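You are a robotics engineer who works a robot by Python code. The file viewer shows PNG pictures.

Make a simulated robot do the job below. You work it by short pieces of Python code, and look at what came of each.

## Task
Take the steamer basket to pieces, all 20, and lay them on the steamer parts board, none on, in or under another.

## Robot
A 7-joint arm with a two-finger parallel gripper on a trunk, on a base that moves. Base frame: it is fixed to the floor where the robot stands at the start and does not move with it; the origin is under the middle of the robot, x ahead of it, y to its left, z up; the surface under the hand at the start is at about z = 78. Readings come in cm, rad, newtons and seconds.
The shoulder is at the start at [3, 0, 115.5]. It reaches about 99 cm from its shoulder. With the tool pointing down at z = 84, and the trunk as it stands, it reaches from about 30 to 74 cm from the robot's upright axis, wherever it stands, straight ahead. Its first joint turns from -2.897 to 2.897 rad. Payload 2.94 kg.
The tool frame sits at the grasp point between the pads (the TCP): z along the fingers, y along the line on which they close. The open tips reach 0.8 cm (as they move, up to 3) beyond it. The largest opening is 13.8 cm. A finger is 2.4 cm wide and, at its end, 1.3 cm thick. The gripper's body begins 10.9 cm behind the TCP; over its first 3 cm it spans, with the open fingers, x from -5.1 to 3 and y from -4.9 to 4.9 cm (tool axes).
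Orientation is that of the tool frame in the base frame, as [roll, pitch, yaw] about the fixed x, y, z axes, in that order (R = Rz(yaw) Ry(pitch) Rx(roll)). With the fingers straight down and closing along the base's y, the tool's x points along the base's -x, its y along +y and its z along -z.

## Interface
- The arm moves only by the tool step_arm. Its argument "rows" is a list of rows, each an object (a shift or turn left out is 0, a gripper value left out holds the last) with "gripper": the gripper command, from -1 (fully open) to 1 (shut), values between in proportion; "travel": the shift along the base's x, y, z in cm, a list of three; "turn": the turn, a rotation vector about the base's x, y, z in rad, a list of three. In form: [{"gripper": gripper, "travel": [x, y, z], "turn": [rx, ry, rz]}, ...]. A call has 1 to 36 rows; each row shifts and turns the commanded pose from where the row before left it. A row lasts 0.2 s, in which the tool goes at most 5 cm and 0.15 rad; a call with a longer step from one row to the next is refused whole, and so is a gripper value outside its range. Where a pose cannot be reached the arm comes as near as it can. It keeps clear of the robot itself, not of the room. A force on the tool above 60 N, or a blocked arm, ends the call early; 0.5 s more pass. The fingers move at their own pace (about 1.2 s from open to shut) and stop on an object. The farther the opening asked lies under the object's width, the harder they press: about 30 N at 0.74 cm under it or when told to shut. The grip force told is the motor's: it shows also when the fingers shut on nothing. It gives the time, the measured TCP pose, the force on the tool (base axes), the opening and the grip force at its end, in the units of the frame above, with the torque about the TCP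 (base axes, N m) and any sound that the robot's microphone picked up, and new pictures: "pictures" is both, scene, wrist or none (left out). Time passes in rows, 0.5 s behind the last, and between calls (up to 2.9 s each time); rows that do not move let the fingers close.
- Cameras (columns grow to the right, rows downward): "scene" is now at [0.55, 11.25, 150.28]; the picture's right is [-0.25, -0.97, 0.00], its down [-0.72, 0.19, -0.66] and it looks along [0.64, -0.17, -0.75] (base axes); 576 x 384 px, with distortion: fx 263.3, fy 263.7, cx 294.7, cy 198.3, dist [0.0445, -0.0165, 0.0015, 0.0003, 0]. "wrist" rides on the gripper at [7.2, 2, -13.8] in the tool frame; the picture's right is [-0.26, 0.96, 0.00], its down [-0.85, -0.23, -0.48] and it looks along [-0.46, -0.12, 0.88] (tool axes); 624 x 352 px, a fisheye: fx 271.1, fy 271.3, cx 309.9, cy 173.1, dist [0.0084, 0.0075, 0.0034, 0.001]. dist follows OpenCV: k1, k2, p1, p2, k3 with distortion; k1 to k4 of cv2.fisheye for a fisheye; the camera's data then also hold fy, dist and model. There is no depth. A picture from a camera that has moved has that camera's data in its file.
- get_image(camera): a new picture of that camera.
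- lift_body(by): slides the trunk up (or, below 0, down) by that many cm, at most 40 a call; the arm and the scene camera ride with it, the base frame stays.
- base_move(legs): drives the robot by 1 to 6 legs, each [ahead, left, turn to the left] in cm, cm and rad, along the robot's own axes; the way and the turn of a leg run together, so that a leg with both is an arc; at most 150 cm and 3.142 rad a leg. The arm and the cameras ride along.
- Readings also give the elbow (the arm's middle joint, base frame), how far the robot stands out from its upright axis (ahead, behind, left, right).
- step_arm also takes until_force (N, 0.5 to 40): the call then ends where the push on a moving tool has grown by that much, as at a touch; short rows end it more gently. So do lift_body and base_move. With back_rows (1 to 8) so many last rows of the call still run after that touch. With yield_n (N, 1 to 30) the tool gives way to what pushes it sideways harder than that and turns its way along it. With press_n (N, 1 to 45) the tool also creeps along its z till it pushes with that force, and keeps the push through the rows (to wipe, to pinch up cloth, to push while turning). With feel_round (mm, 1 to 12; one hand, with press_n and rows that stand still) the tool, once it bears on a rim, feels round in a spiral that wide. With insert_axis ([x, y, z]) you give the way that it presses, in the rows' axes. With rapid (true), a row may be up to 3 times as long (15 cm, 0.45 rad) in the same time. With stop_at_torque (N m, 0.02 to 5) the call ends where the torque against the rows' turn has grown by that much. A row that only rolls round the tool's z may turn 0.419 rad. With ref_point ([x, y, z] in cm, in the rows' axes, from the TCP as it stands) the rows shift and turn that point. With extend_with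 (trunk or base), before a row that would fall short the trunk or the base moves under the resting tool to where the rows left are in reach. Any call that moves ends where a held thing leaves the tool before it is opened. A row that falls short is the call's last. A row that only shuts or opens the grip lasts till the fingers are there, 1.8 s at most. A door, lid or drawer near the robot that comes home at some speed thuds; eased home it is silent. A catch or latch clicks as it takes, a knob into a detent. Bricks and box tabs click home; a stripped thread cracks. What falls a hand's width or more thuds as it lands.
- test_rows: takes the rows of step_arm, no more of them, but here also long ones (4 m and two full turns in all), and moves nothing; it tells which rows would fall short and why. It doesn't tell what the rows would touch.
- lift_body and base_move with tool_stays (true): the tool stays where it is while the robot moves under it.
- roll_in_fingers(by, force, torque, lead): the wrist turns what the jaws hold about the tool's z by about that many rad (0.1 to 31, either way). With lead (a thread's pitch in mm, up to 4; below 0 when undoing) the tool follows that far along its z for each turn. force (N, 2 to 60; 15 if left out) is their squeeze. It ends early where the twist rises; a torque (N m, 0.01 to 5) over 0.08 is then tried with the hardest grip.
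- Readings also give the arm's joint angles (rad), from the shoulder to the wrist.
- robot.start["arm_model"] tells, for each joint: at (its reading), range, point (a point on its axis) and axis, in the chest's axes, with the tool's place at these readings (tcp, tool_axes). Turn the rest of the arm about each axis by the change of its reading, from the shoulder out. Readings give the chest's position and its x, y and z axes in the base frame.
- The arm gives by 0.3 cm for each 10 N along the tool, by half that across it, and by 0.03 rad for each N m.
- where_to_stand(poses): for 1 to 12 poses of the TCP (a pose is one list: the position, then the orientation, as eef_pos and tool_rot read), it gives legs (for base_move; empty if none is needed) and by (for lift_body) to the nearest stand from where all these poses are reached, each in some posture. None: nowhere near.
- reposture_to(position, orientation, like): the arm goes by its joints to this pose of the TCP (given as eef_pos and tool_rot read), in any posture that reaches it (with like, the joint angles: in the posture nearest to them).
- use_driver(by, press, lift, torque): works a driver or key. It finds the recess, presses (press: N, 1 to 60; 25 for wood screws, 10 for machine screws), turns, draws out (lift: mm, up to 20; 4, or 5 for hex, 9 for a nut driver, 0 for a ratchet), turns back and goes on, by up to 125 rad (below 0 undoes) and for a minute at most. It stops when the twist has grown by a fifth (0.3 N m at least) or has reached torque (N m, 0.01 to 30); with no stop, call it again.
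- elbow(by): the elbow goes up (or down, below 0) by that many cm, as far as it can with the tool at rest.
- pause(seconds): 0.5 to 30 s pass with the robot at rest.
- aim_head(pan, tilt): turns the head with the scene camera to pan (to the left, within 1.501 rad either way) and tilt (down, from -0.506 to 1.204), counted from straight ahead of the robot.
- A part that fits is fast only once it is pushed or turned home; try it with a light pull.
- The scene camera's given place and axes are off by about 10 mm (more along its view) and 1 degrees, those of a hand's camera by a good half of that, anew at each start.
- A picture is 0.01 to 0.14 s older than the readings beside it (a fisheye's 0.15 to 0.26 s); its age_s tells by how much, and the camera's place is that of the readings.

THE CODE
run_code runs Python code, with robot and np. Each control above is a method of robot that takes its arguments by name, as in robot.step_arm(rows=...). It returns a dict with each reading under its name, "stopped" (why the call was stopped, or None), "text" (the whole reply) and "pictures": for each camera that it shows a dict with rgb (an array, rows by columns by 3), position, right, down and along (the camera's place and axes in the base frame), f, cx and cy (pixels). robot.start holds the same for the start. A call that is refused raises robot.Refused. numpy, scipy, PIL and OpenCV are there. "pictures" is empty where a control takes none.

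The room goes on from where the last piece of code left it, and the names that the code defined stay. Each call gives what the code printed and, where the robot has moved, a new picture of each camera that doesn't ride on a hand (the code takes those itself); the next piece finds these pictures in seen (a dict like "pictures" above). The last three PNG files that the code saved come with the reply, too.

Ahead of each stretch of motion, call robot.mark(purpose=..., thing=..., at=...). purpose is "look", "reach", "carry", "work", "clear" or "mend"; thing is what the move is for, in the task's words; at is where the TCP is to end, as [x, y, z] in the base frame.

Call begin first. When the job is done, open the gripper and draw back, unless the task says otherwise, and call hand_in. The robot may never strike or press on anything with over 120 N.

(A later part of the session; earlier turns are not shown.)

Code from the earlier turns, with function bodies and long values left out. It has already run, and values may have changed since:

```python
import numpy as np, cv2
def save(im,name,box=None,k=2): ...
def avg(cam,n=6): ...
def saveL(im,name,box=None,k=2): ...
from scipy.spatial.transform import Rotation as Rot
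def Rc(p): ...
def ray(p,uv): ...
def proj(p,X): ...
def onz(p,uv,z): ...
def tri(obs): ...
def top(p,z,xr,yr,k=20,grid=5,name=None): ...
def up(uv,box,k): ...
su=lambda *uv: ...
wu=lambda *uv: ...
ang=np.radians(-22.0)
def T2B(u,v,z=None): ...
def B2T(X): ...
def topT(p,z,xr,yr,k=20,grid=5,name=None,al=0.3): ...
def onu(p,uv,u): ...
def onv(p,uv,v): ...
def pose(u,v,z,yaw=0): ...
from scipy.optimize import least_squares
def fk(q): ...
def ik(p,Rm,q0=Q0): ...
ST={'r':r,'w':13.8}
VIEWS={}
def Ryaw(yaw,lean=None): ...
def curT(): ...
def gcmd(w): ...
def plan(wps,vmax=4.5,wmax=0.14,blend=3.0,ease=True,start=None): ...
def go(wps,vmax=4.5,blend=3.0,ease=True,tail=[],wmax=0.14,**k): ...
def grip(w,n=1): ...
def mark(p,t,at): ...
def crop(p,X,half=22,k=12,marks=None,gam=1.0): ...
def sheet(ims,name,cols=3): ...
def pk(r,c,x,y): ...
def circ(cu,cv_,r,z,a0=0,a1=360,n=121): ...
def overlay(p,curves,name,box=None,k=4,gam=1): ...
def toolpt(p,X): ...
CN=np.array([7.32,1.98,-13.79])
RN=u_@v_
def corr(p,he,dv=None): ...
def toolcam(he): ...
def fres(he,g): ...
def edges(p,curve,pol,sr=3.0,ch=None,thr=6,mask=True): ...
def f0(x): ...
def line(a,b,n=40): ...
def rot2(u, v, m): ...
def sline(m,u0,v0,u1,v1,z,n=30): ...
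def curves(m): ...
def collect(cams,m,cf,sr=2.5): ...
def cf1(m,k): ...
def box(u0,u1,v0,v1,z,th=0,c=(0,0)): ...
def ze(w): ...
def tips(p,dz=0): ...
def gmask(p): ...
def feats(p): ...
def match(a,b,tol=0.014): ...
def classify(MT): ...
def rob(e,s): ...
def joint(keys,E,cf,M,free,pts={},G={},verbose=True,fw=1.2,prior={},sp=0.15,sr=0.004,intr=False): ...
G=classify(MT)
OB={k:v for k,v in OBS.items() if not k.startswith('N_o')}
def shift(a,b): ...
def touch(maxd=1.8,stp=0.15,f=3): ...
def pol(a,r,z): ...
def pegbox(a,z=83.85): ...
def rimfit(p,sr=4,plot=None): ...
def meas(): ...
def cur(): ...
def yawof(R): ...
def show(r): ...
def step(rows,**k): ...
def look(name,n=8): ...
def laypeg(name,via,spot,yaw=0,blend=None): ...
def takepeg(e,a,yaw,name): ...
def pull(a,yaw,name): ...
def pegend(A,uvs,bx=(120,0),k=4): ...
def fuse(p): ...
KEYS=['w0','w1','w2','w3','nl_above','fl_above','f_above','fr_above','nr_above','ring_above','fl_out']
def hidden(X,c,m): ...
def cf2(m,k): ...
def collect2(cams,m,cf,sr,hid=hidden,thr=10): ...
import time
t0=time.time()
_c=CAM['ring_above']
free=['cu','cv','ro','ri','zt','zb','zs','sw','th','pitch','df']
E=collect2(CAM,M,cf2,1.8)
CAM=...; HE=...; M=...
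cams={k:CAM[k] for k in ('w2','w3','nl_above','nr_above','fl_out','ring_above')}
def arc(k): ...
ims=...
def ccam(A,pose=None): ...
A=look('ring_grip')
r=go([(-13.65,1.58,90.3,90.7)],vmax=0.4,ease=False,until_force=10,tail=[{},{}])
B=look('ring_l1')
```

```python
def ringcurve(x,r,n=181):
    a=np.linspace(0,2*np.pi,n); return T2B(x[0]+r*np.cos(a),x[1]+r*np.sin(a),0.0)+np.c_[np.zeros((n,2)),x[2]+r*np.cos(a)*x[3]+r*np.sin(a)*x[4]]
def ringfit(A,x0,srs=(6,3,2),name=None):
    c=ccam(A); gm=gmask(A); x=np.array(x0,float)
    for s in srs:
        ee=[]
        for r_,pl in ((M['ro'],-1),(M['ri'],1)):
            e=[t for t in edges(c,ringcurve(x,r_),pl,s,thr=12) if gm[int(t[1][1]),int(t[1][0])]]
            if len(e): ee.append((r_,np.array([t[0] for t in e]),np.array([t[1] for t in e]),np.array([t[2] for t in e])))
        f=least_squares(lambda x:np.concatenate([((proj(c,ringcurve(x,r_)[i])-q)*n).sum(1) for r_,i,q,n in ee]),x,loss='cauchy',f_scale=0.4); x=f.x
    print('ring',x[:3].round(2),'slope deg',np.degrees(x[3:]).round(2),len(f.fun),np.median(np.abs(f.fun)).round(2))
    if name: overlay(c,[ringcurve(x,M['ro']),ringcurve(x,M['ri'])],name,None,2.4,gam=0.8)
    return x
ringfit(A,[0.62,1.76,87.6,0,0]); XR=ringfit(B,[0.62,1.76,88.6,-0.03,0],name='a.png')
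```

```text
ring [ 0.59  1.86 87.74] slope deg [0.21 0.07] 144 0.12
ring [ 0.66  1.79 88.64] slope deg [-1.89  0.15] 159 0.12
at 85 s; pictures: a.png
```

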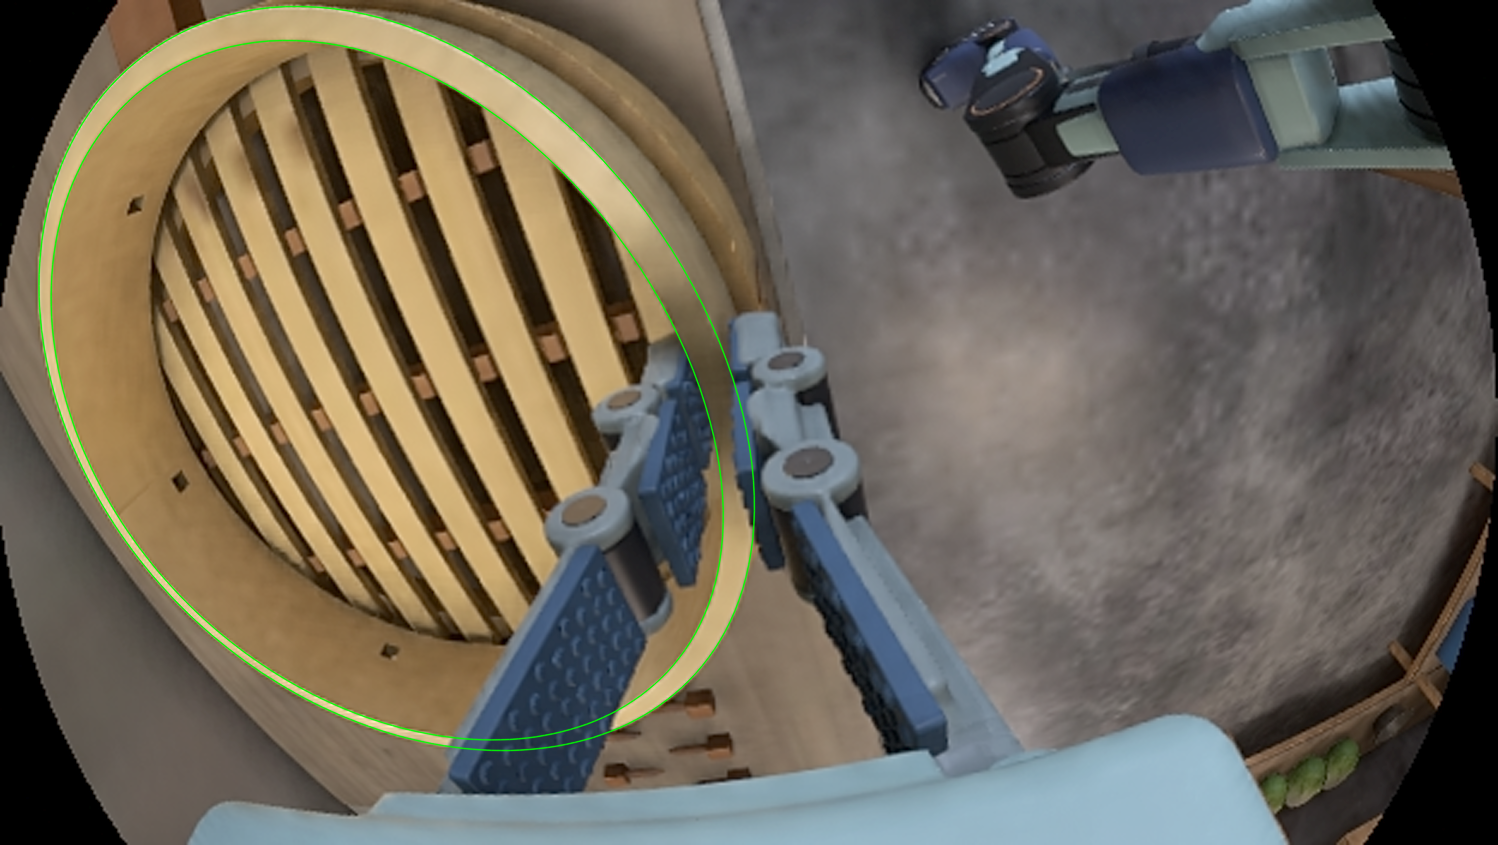

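```python
UU=np.array([np.cos(ang),np.sin(ang),0]); VV=np.array([-np.sin(ang),np.cos(ang),0]); ST['lean']=np.zeros(3)
def plan(wps,vmax=4.5,wmax=0.14,blend=3.0,ease=True,start=None):
    p0,R0=cur() if start is None else start
    y0=yawof(R0); y0=y0+360*np.round((ST.get('yaw',0)-y0)/360)
    P=[np.r_[p0,y0,ST['w']]]
    for w in wps: P.append(np.r_[T2B(w[0],w[1],w[2]),w[3],w[4] if len(w)>4 else P[-1][4]])
    P=np.array(P); D=[P[0]]
    for i in range(1,len(P)):
        if i<len(P)-1:
            a=np.linalg.norm(P[i,:3]-P[i-1,:3]); b=np.linalg.norm(P[i+1,:3]-P[i,:3]); bl=blend[i-1] if np.ndim(blend) else blend
            A=P[i]+(P[i-1]-P[i])*min(0.5,bl/max(a,1e-6)); B=P[i]+(P[i+1]-P[i])*min(0.5,bl/max(b,1e-6))
            D+=list(np.linspace(D[-1],A,30)[1:]); D+=[(1-t)**2*A+2*t*(1-t)*P[i]+t*t*B for t in np.linspace(0,1,20)[1:]]
        else: D+=list(np.linspace(D[-1],P[i],30)[1:])
    D=np.array(D); d=np.diff(D,axis=0)
    c=np.maximum(np.maximum(np.linalg.norm(d[:,:3],axis=1)/vmax,np.abs(np.radians(d[:,3]))/wmax),1e-7); s=np.r_[0,np.cumsum(c)]; L=s[-1]
    if ease and L>1.0:
        n=int(np.ceil(L+1.6)); v=np.ones(n)
        if n>=4: v[0]=0.5; v[-1]=0.25; v[-2]=0.65
        else: v[-1]=0.5
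        while v.sum()<L: v=np.insert(v,1,1.0)
    else: v=np.ones(max(1,int(np.ceil(L))))
    sk=np.r_[0,np.cumsum(v)]/v.sum()*L
    K=np.stack([np.interp(sk,s,D[:,j]) for j in range(5)],1)
    rows=[]; Rp=R0; E=Rot.from_matrix(R0@Ryaw(y0).T).as_rotvec()
    for i in range(1,len(K)):
        f=sk[i]/L; Rn=Rot.from_rotvec(E*(1-f)+f*ST['lean']).as_matrix()@Ryaw(K[i,3])
        rows.append({'travel':[float(x) for x in K[i,:3]-K[i-1,:3]],'turn':[float(x) for x in Rot.from_matrix(Rn@Rp.T).as_rotvec()],'gripper':gcmd(K[i,4])}); Rp=Rn
    return rows,P[-1]
ST['lean']=-0.035*VV
r=go([(-13.78,1.58,94.8,90.7)],vmax=0.6,ease=False,until_force=7,tail=[{},{}])
B=look('ring_l2'); XR=ringfit(B,[0.62,1.76,93.6,0,0],name='a.png')
```

```text
T [-13.72   1.62  94.72] yaw 90.7 err [ 0.06  0.04 -0.08] [0. 2. 1.] F [0.02, -0.17, -3.08] tq [0.14, 0.38, 0.01] w 0.95 gf 29.6 t 87.8 
ring [ 0.6   1.84 93.7 ] slope deg [-0.02  0.08] 163 0.12
at 88 s; pictures: scene, a.png
```

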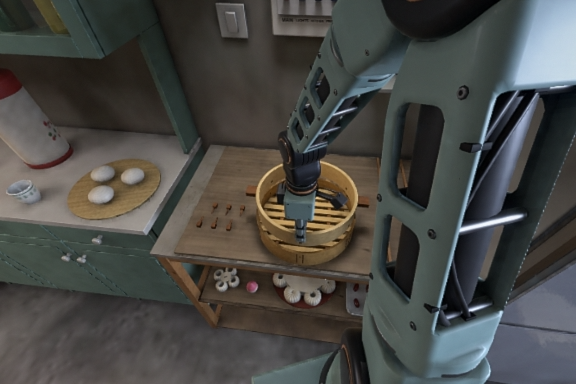

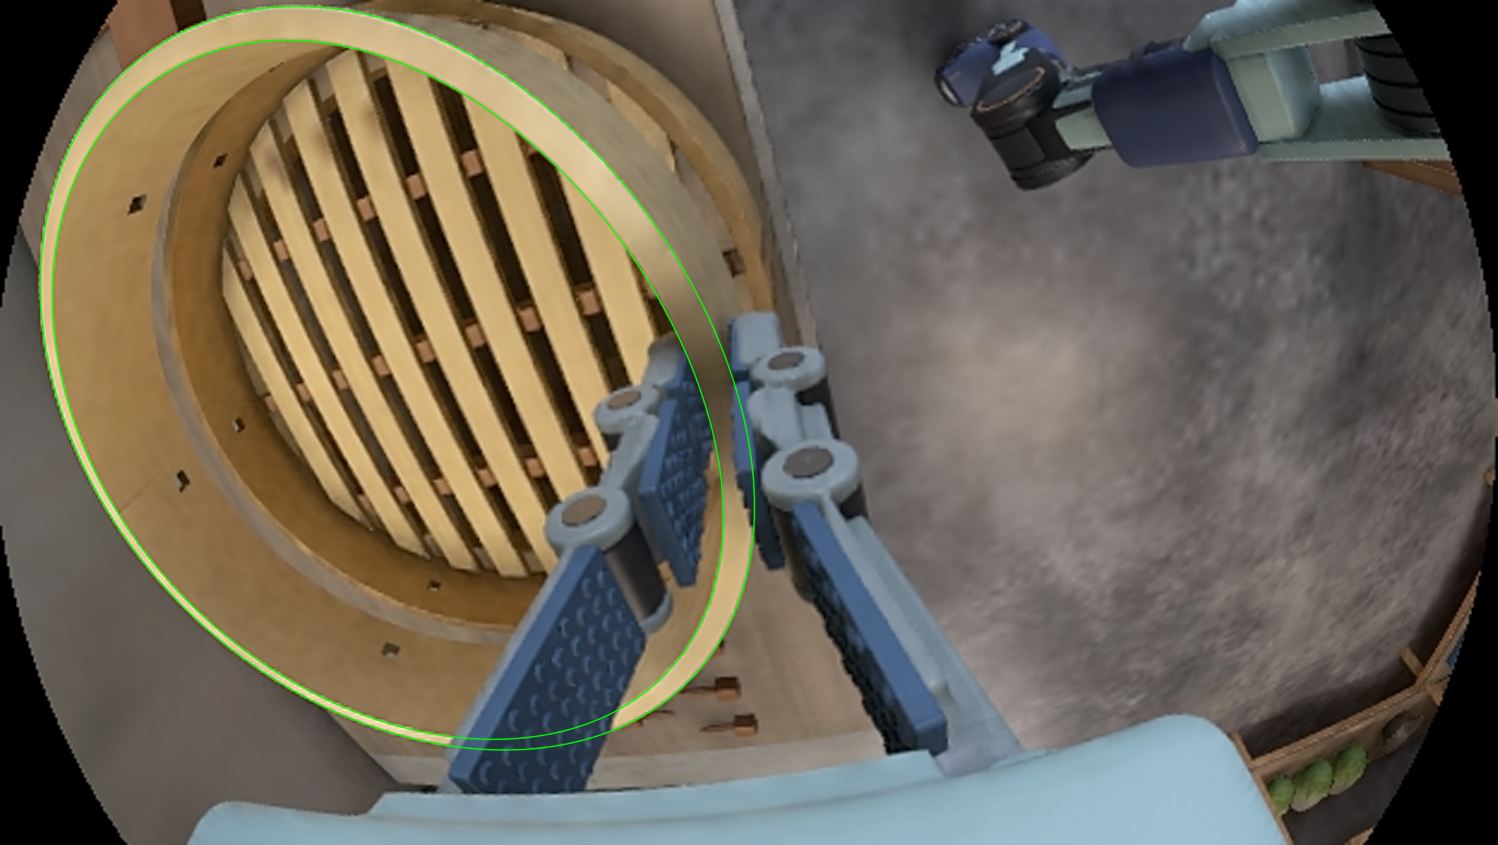

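```python
mark('carry','inner ring',(7.2,24.85,86.0))
r=go([(7.2,24.85,94.8,90.7),(7.2,24.85,91.5,90.7)],vmax=3.0,blend=2.0)
B=look('ring_l3'); XR=ringfit(B,[21.6,25.1,90.4,0,0]); c=ccam(B)
overlay(c,[ringcurve(XR,M['ro']),circ(XR[0],XR[1],M['ro'],79),circ(M['cu'],M['cv'],M['Ro'],M['Zt'],0,120),line((36.8,0,79),(36.8,40.5,79)),line((36.8,40.5,79),(-15,40.2,79))],'a.png',None,2.4,gam=0.8);
```

```text
T [ 7.34 24.86 91.5 ] yaw 90.8 err [0.14 0.01 0.  ] [ 2. -5.  3.] F [0.1, 0.7, -2.9] tq [0.13, 0.43, -0.02] w 0.95 gf 30.0 t 90.7 
ring [21.65 25.11 90.42] slope deg [0.02 0.16] 174 0.12
at 91 s; pictures: scene, a.png
```

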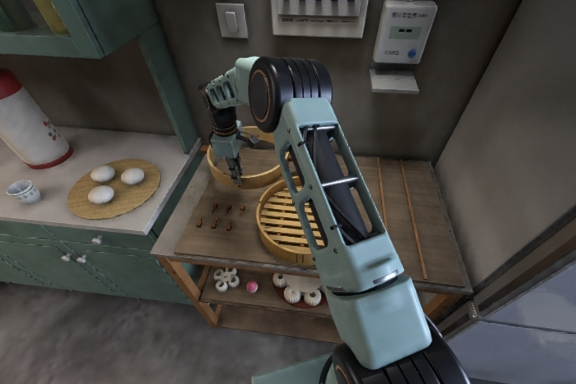

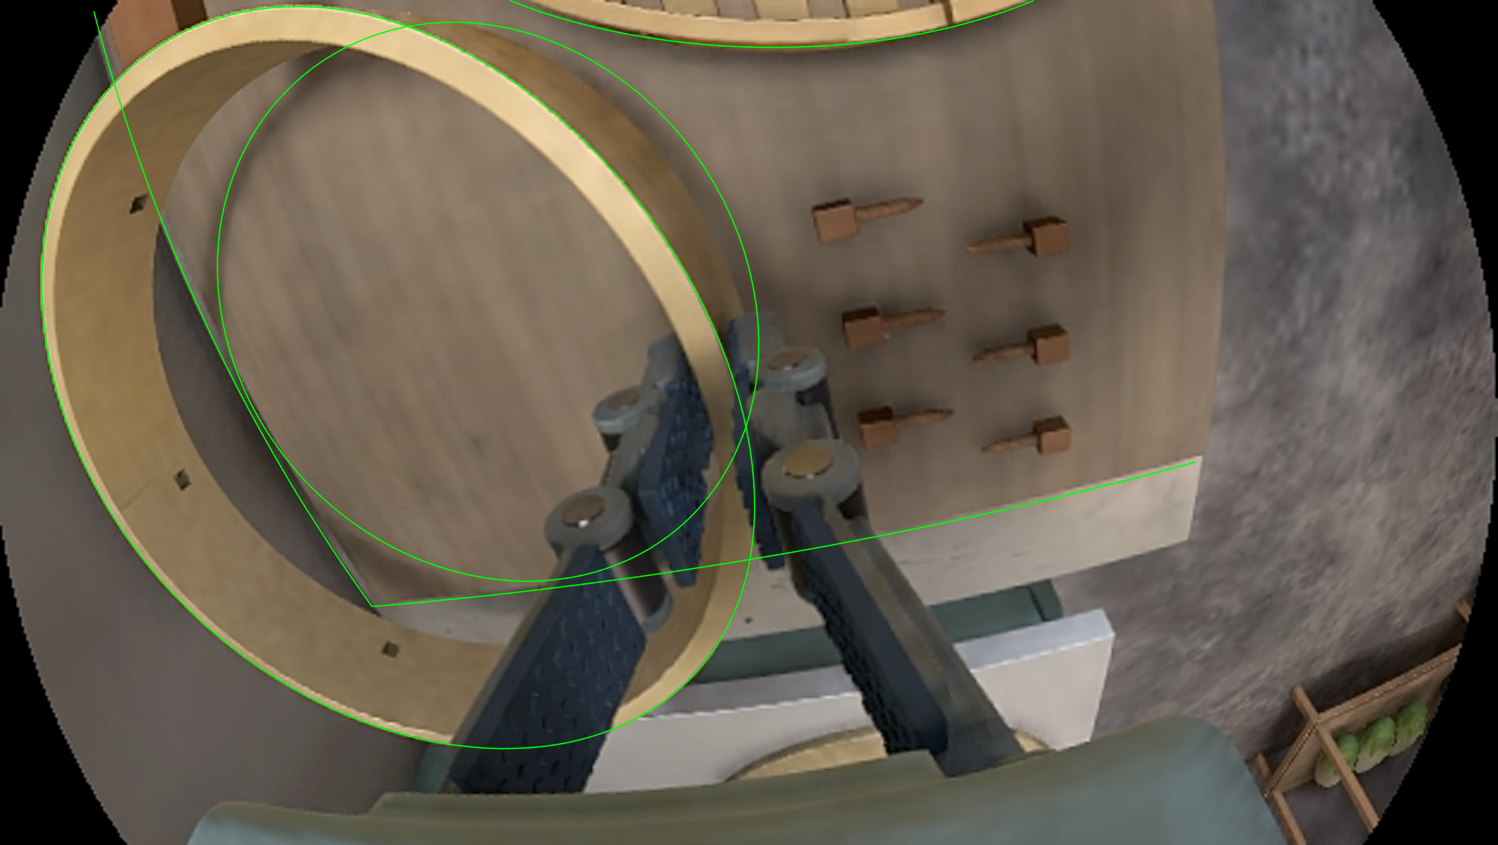

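```python
a=topT(c,79,(24,42),(6,46),30,grid=1,al=0.15); b=topT(ccam(VIEWS['fl_out']),79,(24,42),(6,46),30,grid=1,al=0.15); d=topT(CAM['w1'],79,(24,42),(6,46),30,grid=1,al=0.15)
sheet([a,b,d],'a.png',1)
```

```text
at 91 s; pictures: a.png
```

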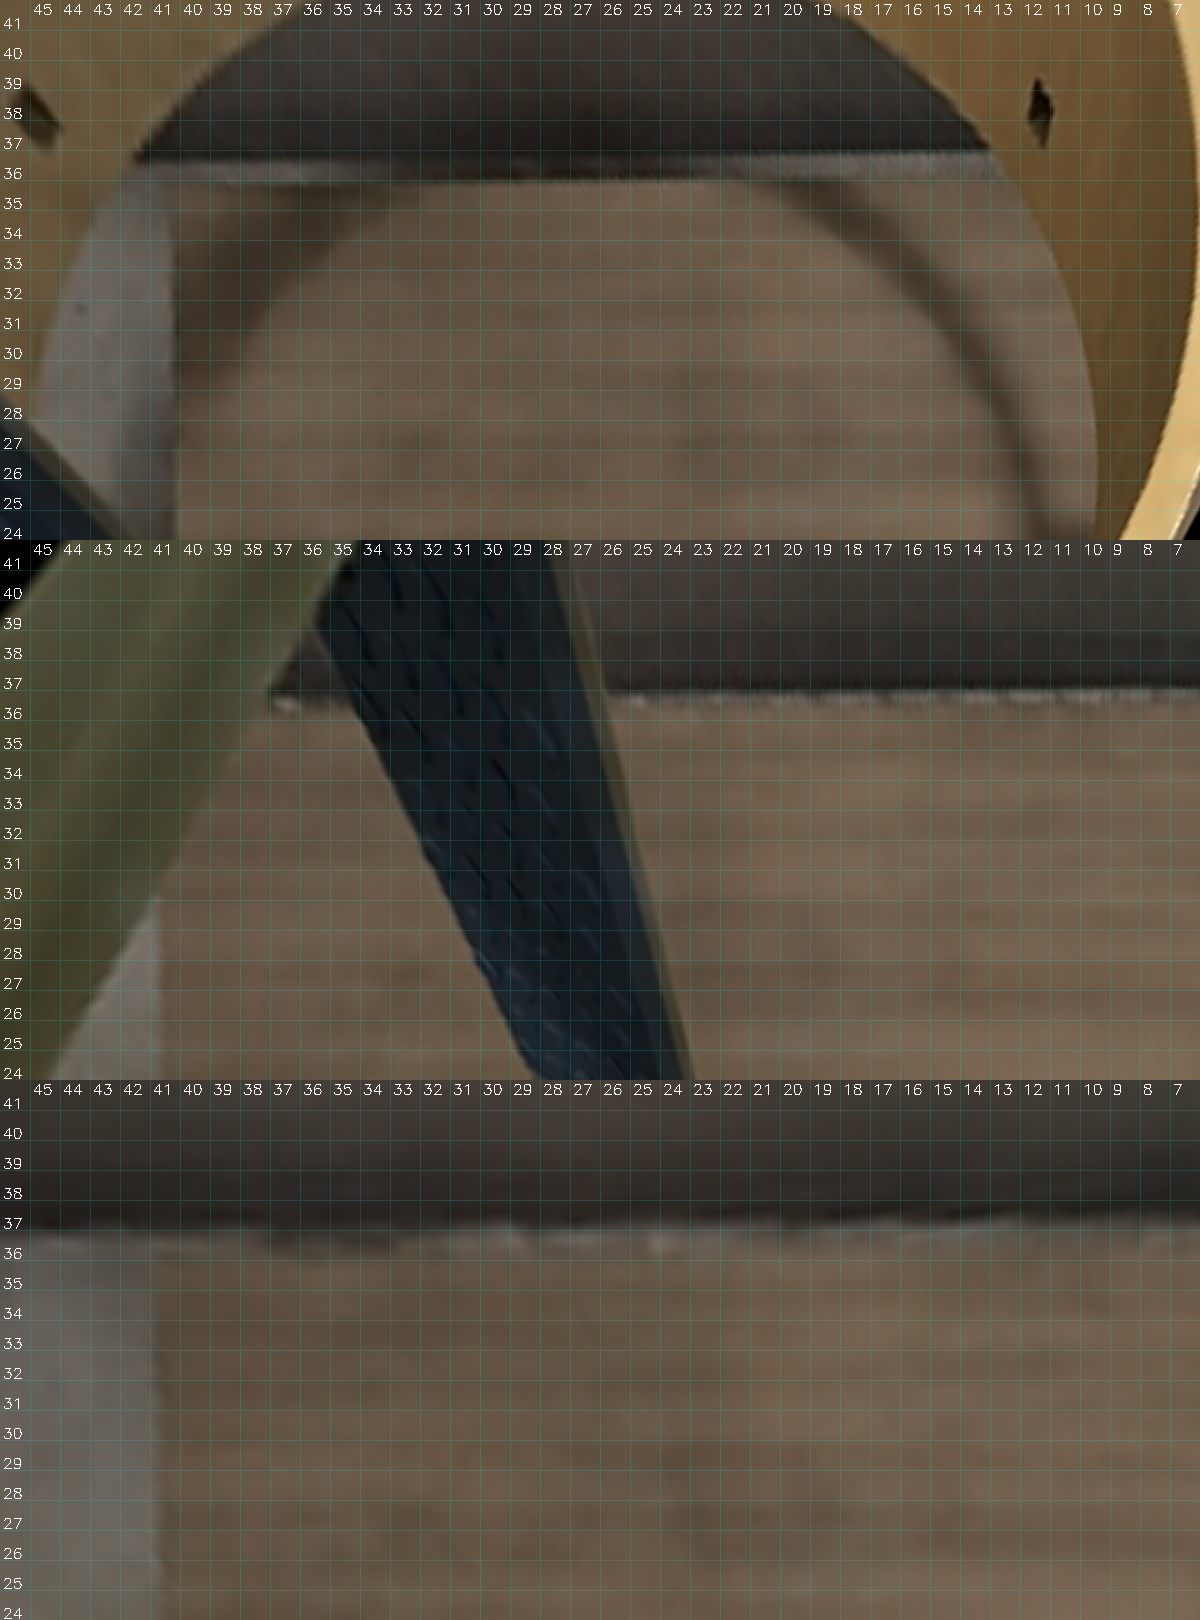

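```python
r=go([(6.78,24.95,90.3,90.7),(6.78,24.95,86.6,90.7)],vmax=1.2,blend=0.6,until_force=6)
assert not r['stopped']
ST['lean']=np.zeros(3)
r=go([(6.88,24.95,85.9,90.7)],vmax=0.16,ease=False,until_force=7,tail=[{},{}])
B=look('ring_l4'); XR=ringfit(B,[21.2,25.2,84.8,0,0],name='a.png')
```

```text
T [ 6.77 25.07 86.58] yaw 90.8 err [-0.01  0.12 -0.02] [ 2. -5.  3.] F [0.5, -0.6, -2.9] tq [0.17, 0.38, 0.01] w 0.95 gf 30.1 t 93.3 
T [ 7.07 24.89 85.9 ] yaw 90.7 err [ 0.19 -0.06  0.  ] [ -3. -13.   1.] F [0.42, 0.01, -1.67] tq [-0.02, 0.06, -0.02] w 0.9 gf 29.9 t 94.8 
ring [21.27 25.16 84.71] slope deg [-0.51 -0.06] 161 0.13
at 95 s; pictures: scene, a.png
```

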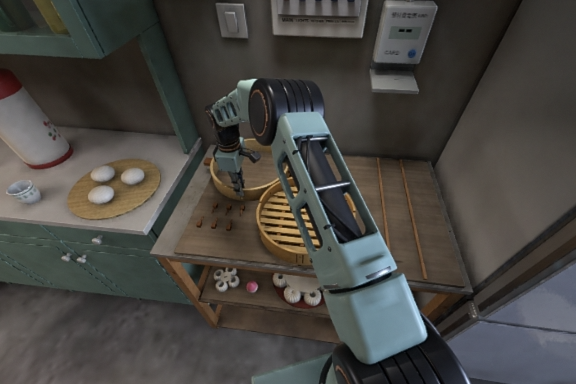

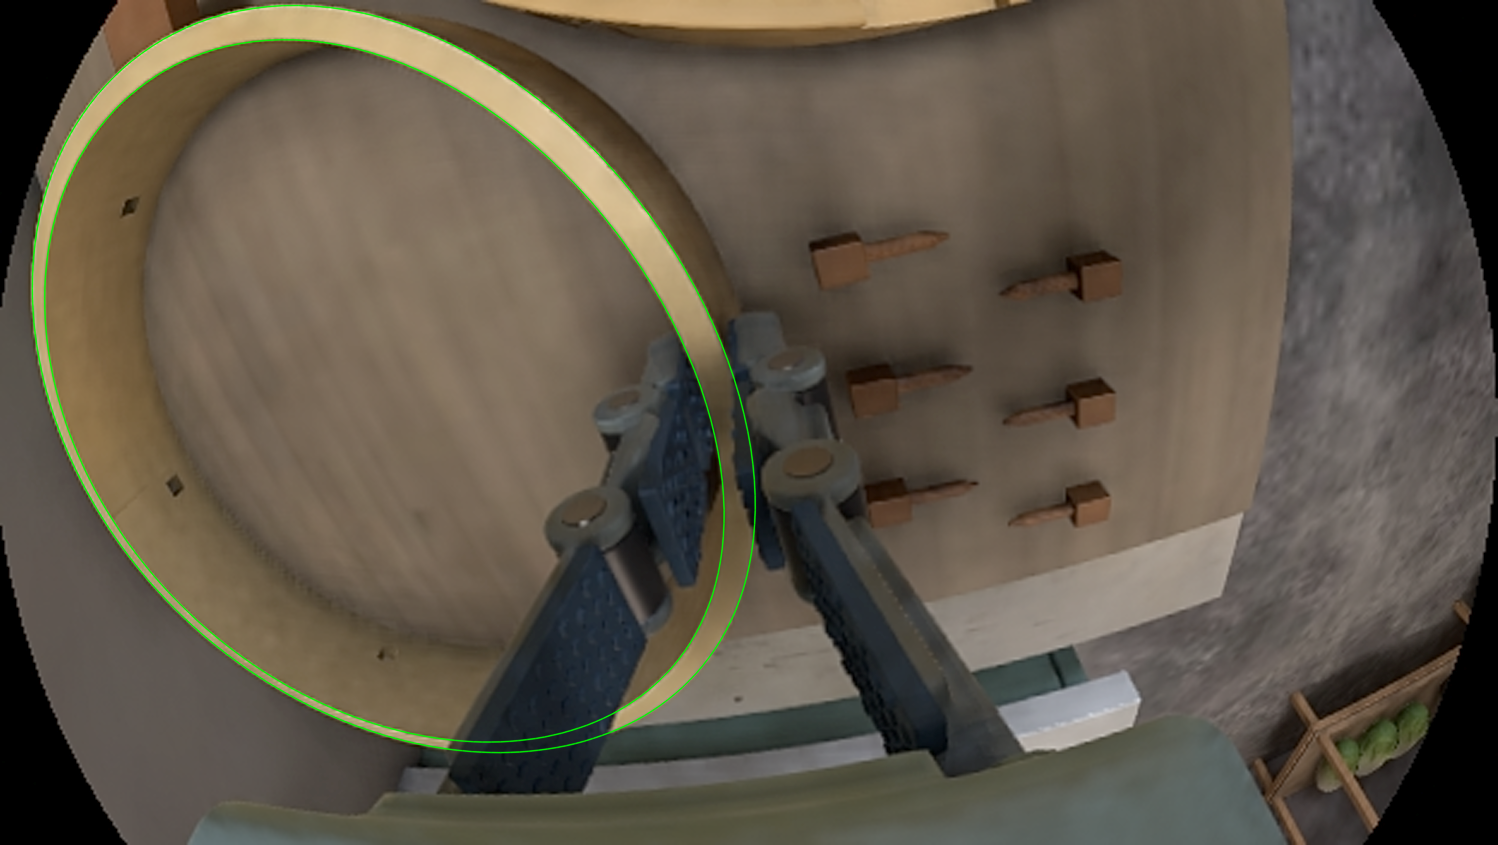

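```python
step([{'travel':[0,0,-0.2]}])
mark('clear','inner ring',(6.9,24.95,91)); grip(3.0)
def sp(u,v,z): a,b=rot2(u,v,M); return (float(a),float(b),z)
YS=90+np.degrees(M['th'])
mark('reach','middle slat',sp(0,-1.95,84.3))
go([(6.9,24.95,92,90.7,3.0),sp(0,-1.95,91)+(YS,1.95),sp(0,-1.95,85.7)+(YS,1.95)],blend=[3,3])
A=look('s4_above',12); c=ccam(A)
def slatlines(m=None): return [v[0] for k,v in cf2(m or M,0).items() if k[0]=='s']
overlay(c,slatlines()+tips(c),'a.png',None,2.4,gam=0.8); overlay(c,[],'b.png',(230,90,400,230),9,gam=0.7);
```

```text
T [ 6.98 25.03 85.78] yaw 90.7 err [0.07 0.09 0.08] [ -5. -13.   0.] F [0.0, 0.4, -0.1] tq [-0.08, 0.08, 0.02] w 0.9 gf 29.9 t 95.3 
T [ 6.95 24.92 85.67] yaw 90.7 err [ 0.03 -0.04 -0.04] [1. 6. 0.] F [-0.35, -0.01, 0.17] tq [0.0, 0.02, 0.01] w 2.99 gf 0.0 t 96.1 
T [ 0.81 -0.14 85.7 ] yaw 90.7 err [0.17 0.05 0.  ] [ 2.  1. -0.] F [-0.3, -0.2, 0.9] tq [0.0, 0.01, 0.03] w 2.0 gf 0.1 t 98.5
at 99 s; pictures: scene, a.png, b.png
```

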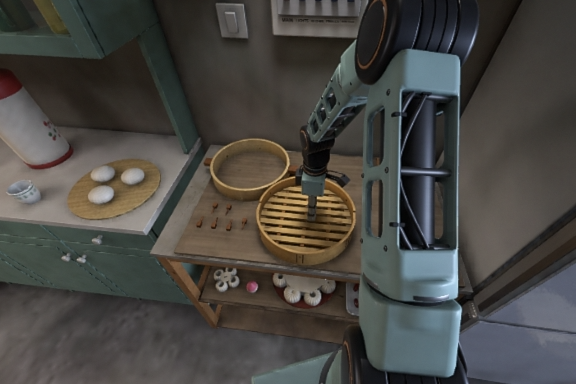

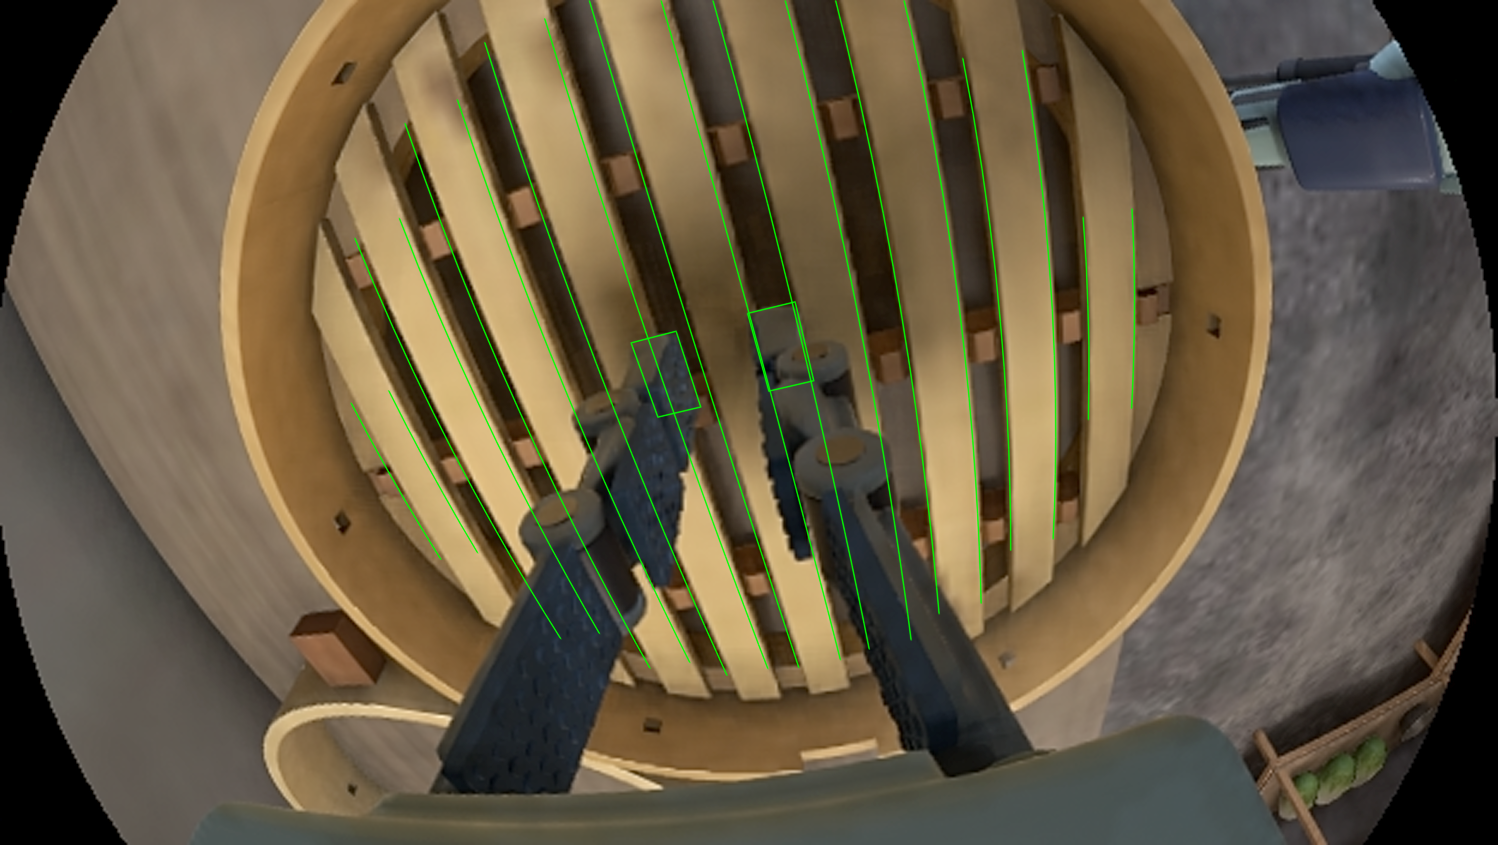

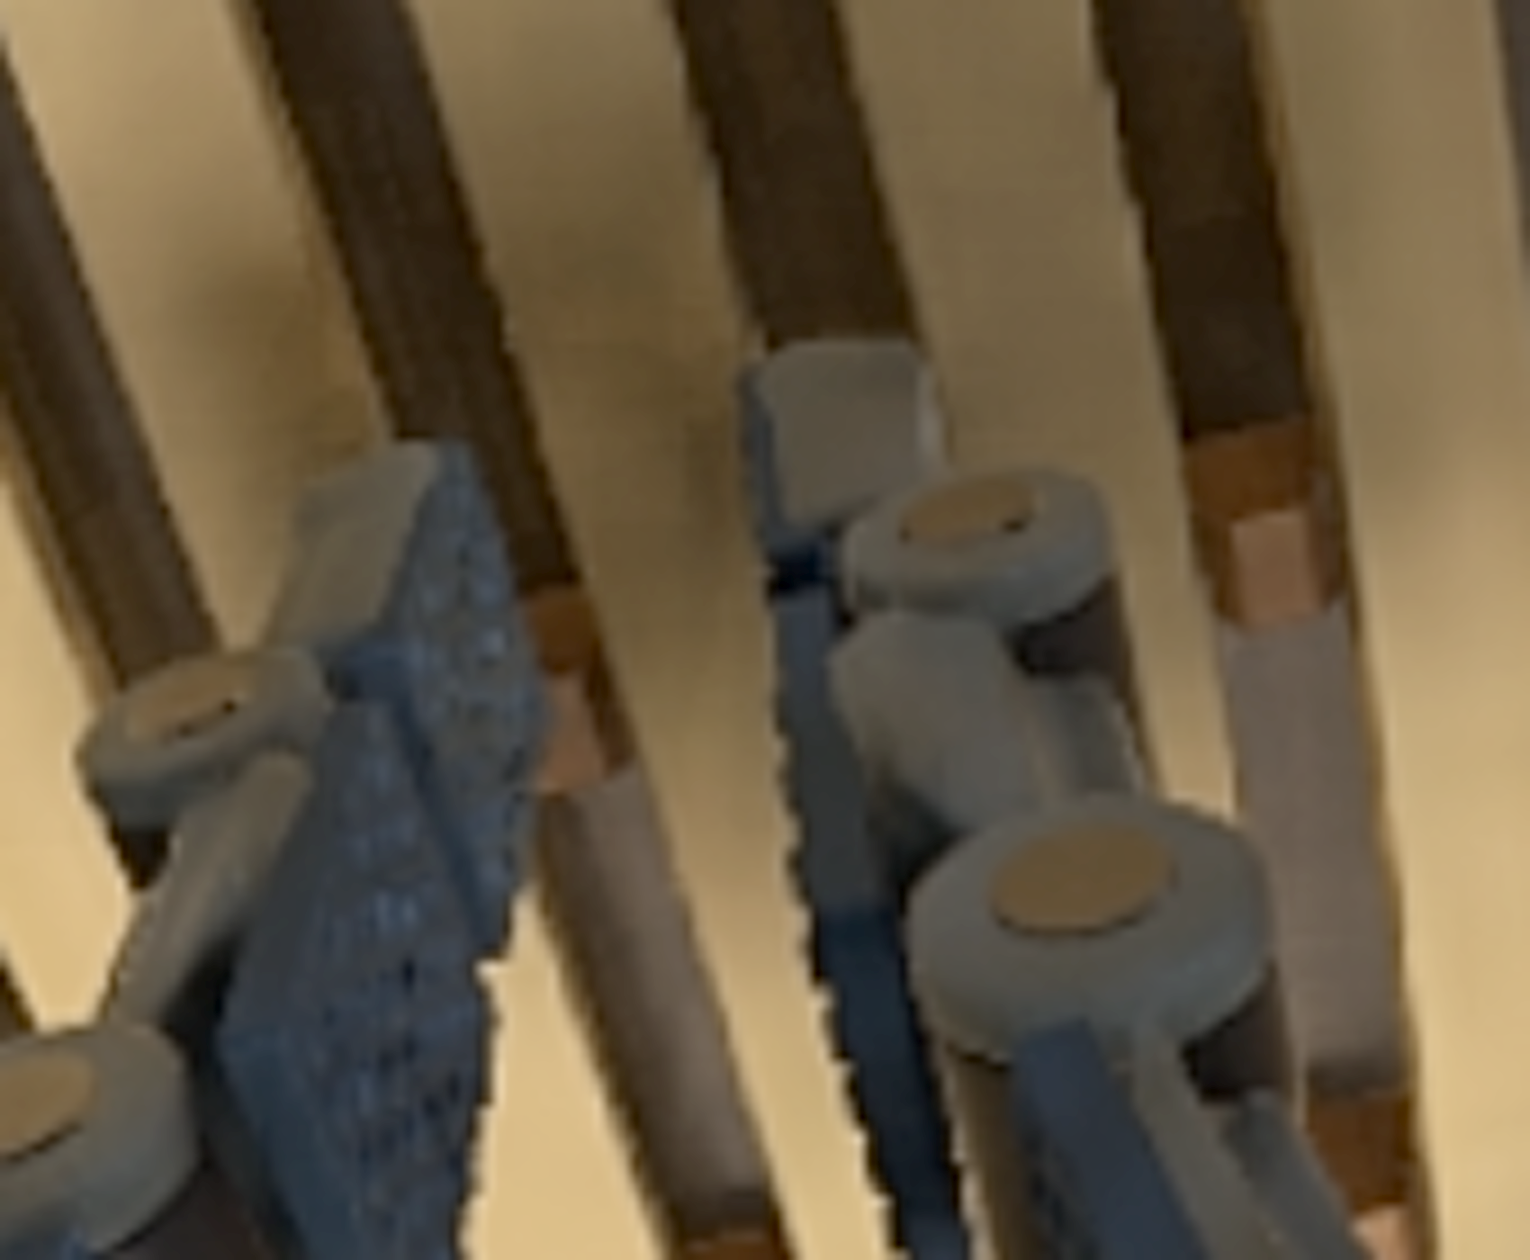

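```python
def toolview(A,z,xr=(-4,8),yr=(-5,5),k=100,gam=0.7):
    c=toolcam(HE); c['f']=A['f']*(1+M['df']); c['fy']=A['fy']*(1+M['df'])
    xs=np.arange(xr[1],xr[0],-1/k); ys=np.arange(yr[0],yr[1],1/k); X,Y=np.meshgrid(xs,ys,indexing='ij')
    uv=proj(c,np.stack([X,Y,np.full_like(X,z)],-1).reshape(-1,3)).reshape(len(xs),len(ys),2).astype(np.float32)
    im=cv2.remap(A['rgb'],uv[...,0],uv[...,1],cv2.INTER_CUBIC); im=(255*(im/255.)**gam).astype(np.uint8); ov=im.copy()
    for y in np.arange(np.ceil(yr[0]*2)/2,yr[1],0.5):
        cx=int(round((y-yr[0])*k)); cv2.line(ov,(cx,0),(cx,im.shape[0]),(0,255,255),1)
        for q in (im,ov): cv2.putText(q,'%g'%y,(cx+2,12),0,0.4,(255,255,255),1)
    for x in np.arange(np.ceil(xr[0]),xr[1],1):
        cy=int(round((xr[1]-x)*k)); cv2.line(ov,(0,cy),(im.shape[1],cy),(0,255,255),1)
        for q in (im,ov): cv2.putText(q,'%g'%x,(2,cy-2),0,0.4,(255,255,255),1)
    return cv2.addWeighted(im,0.75,ov,0.25,0)
sheet([toolview(A,2.95,(-2.5,3),(-4.5,4.5),150),toolview(A,3.9,(-2.5,3),(-4.5,4.5),150)],'a.png',1)
def slatfit(A,idx,m0=None,zfree=False,verbose=True,sr=(4,2)):
    c=ccam(A); m=dict(m0 or M); keys=['cu','th']+(['zs'] if zfree else [])+['sw']
    def cf(m,k): return {n:v for n,v in cf2(m,k).items() if n[0]=='s' and int(n[1]) in idx}
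    def hid(X,cp,m):
        T=B2T(X); o=B2T(cp); t=(m['Zt']-T[:,2])/(o[2]-T[:,2]); Q=T+(o-T)*t[:,None]; return np.hypot(Q[:,0]-m['cu'],Q[:,1]-m['cv'])>14.4
    for s in sr:
        Ee=collect2({'a':c},m,cf,s,hid,thr=8)
        def f(x):
            mm=dict(m); mm.update(zip(keys,x)); cs=cf(mm,0)
            return np.concatenate([((proj(c,cs[n][0][i])-q)*nn).sum(1) for _,n,i,q,nn in Ee]+[[(x[-1]-1.78)/0.3]])
        so=least_squares(f,[m[k] for k in keys],loss='cauchy',f_scale=0.4); m.update(zip(keys,so.x))
    cs=cf(m,0); off={}
    for _,n,i,q,nn in Ee:
        T=B2T(onz(c,q,m['zs'])); u=(T[:,0]-m['cu'])*np.cos(m['th'])+(T[:,1]-m['cv'])*np.sin(m['th']); off[n]=round(float(np.median(u)),2)
    if verbose: print({k:round(float(m[k]),3) for k in keys},len(so.fun),np.median(np.abs(so.fun)).round(2),off)
    return m,c
m,c=slatfit(A,range(9),zfree=True); print(B2T(c['tcp'][0]),curT())
```

```text
{'cu': 0.479, 'th': 0.011, 'zs': 81.689, 'sw': 1.745} 110 0.11 {'s0-1': -12.89, 's0+1': -11.13, 's1-1': -9.88, 's1+1': -8.14, 's2-1': -6.87, 's2+1': -5.14, 's3-1': -3.87, 's3+1': -2.13, 's4-1': -0.87, 's4+1': 0.89, 's5-1': 2.15, 's5+1': 3.89, 's6-1': 5.15, 's6+1': 6.9, 's7-1': 8.16, 's7+1': 9.91, 's8-1': 11.17, 's8+1': 12.91}
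[ 0.74136611 -0.14934238 85.69864763] (array([ 0.66788661, -0.18114171, 85.7       ]), np.float64(90.74209213932467))
at 99 s; pictures: a.png
```

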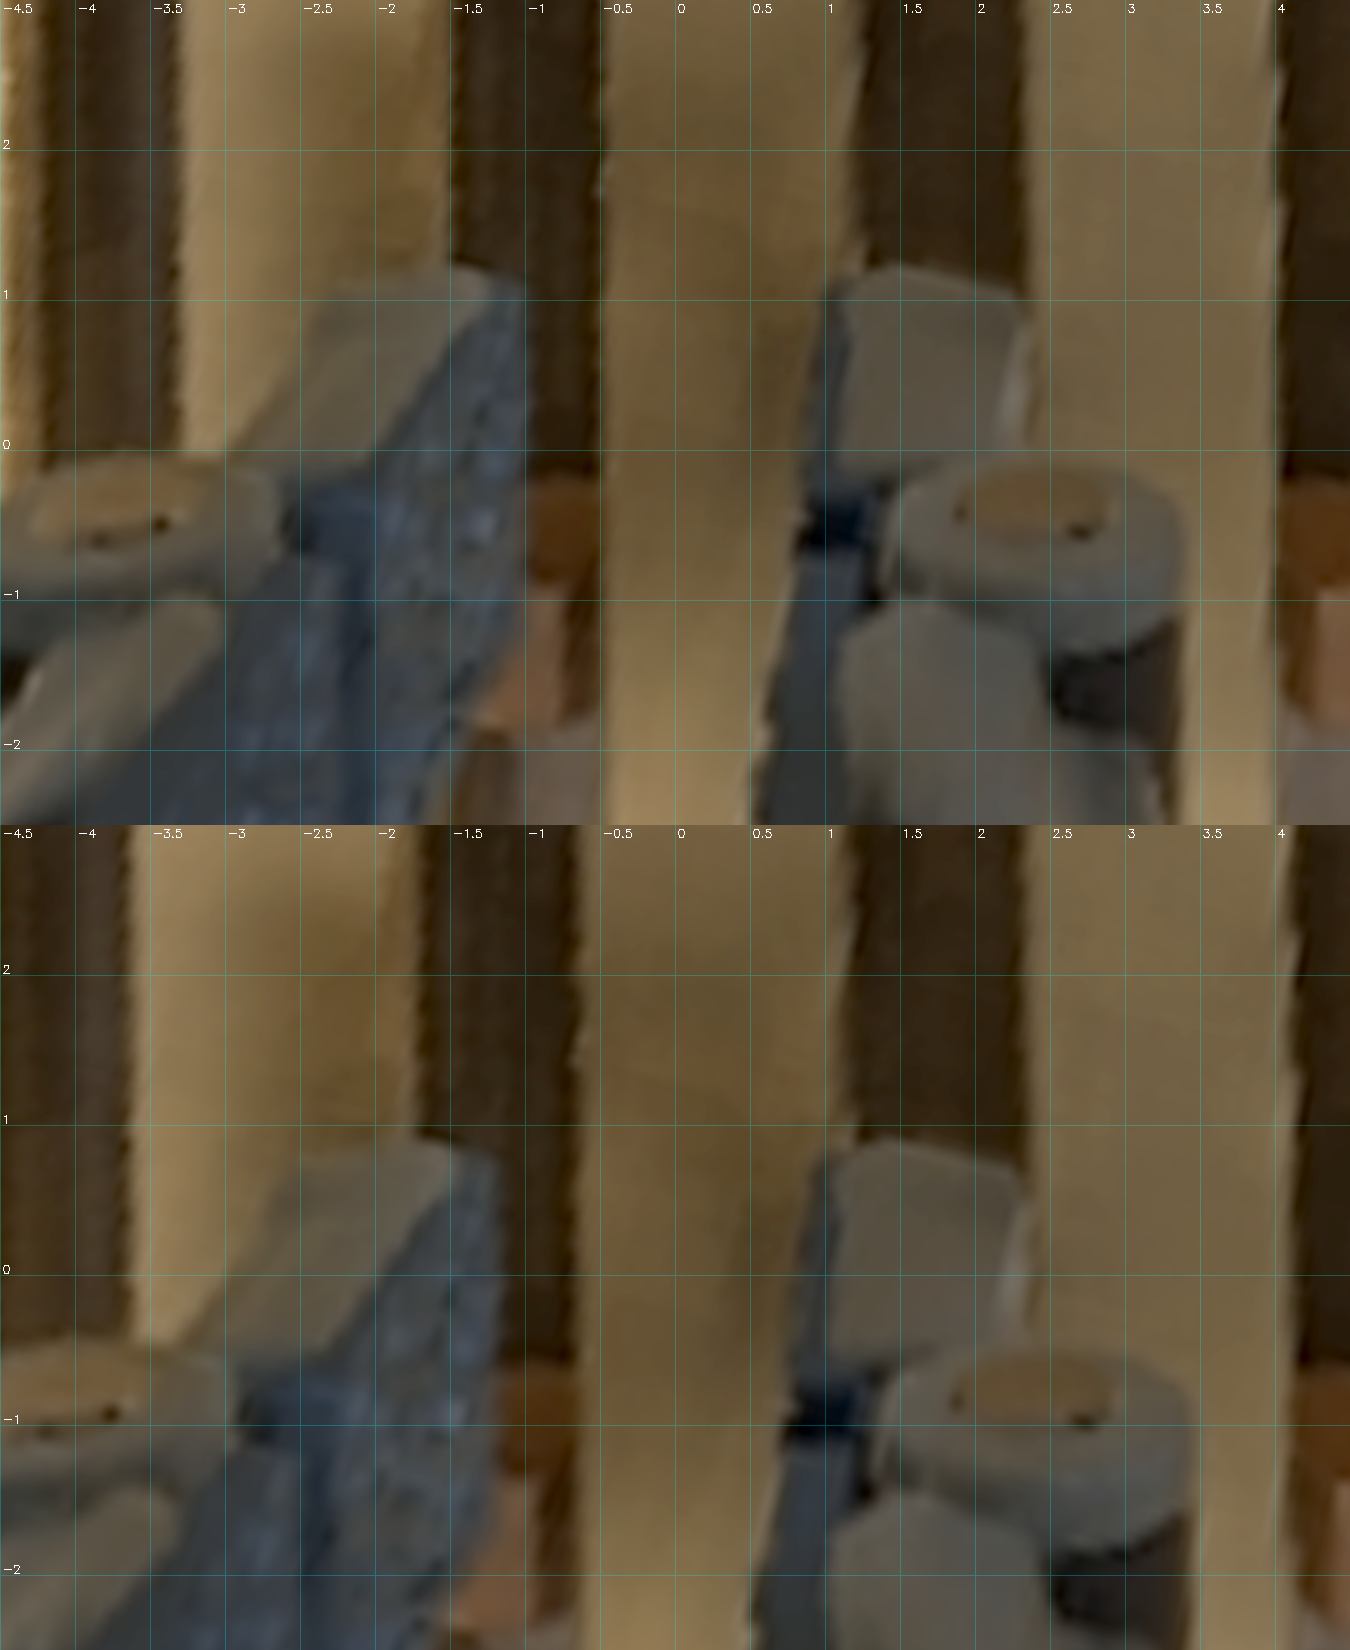

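```python
A=look('s4_above',30)
sheet([toolview(A,4.0,(3.6,7.0),(-5,5.5),145,0.6),toolview(A,4.0,(-3.0,0.4),(3,13.5),145,0.6),toolview(A,4.0,(3.6,7.0),(3,13.5),145,0.6)],'a.png',1)
overlay(VIEWS['fr_above'],[],'b.png',(180,0,380,75),8,gam=0.7);
overlay(A,[],'c.png',(400,0,540,230),6,gam=0.7);
```

```text
at 99 s; pictures: a.png, b.png, c.png
```

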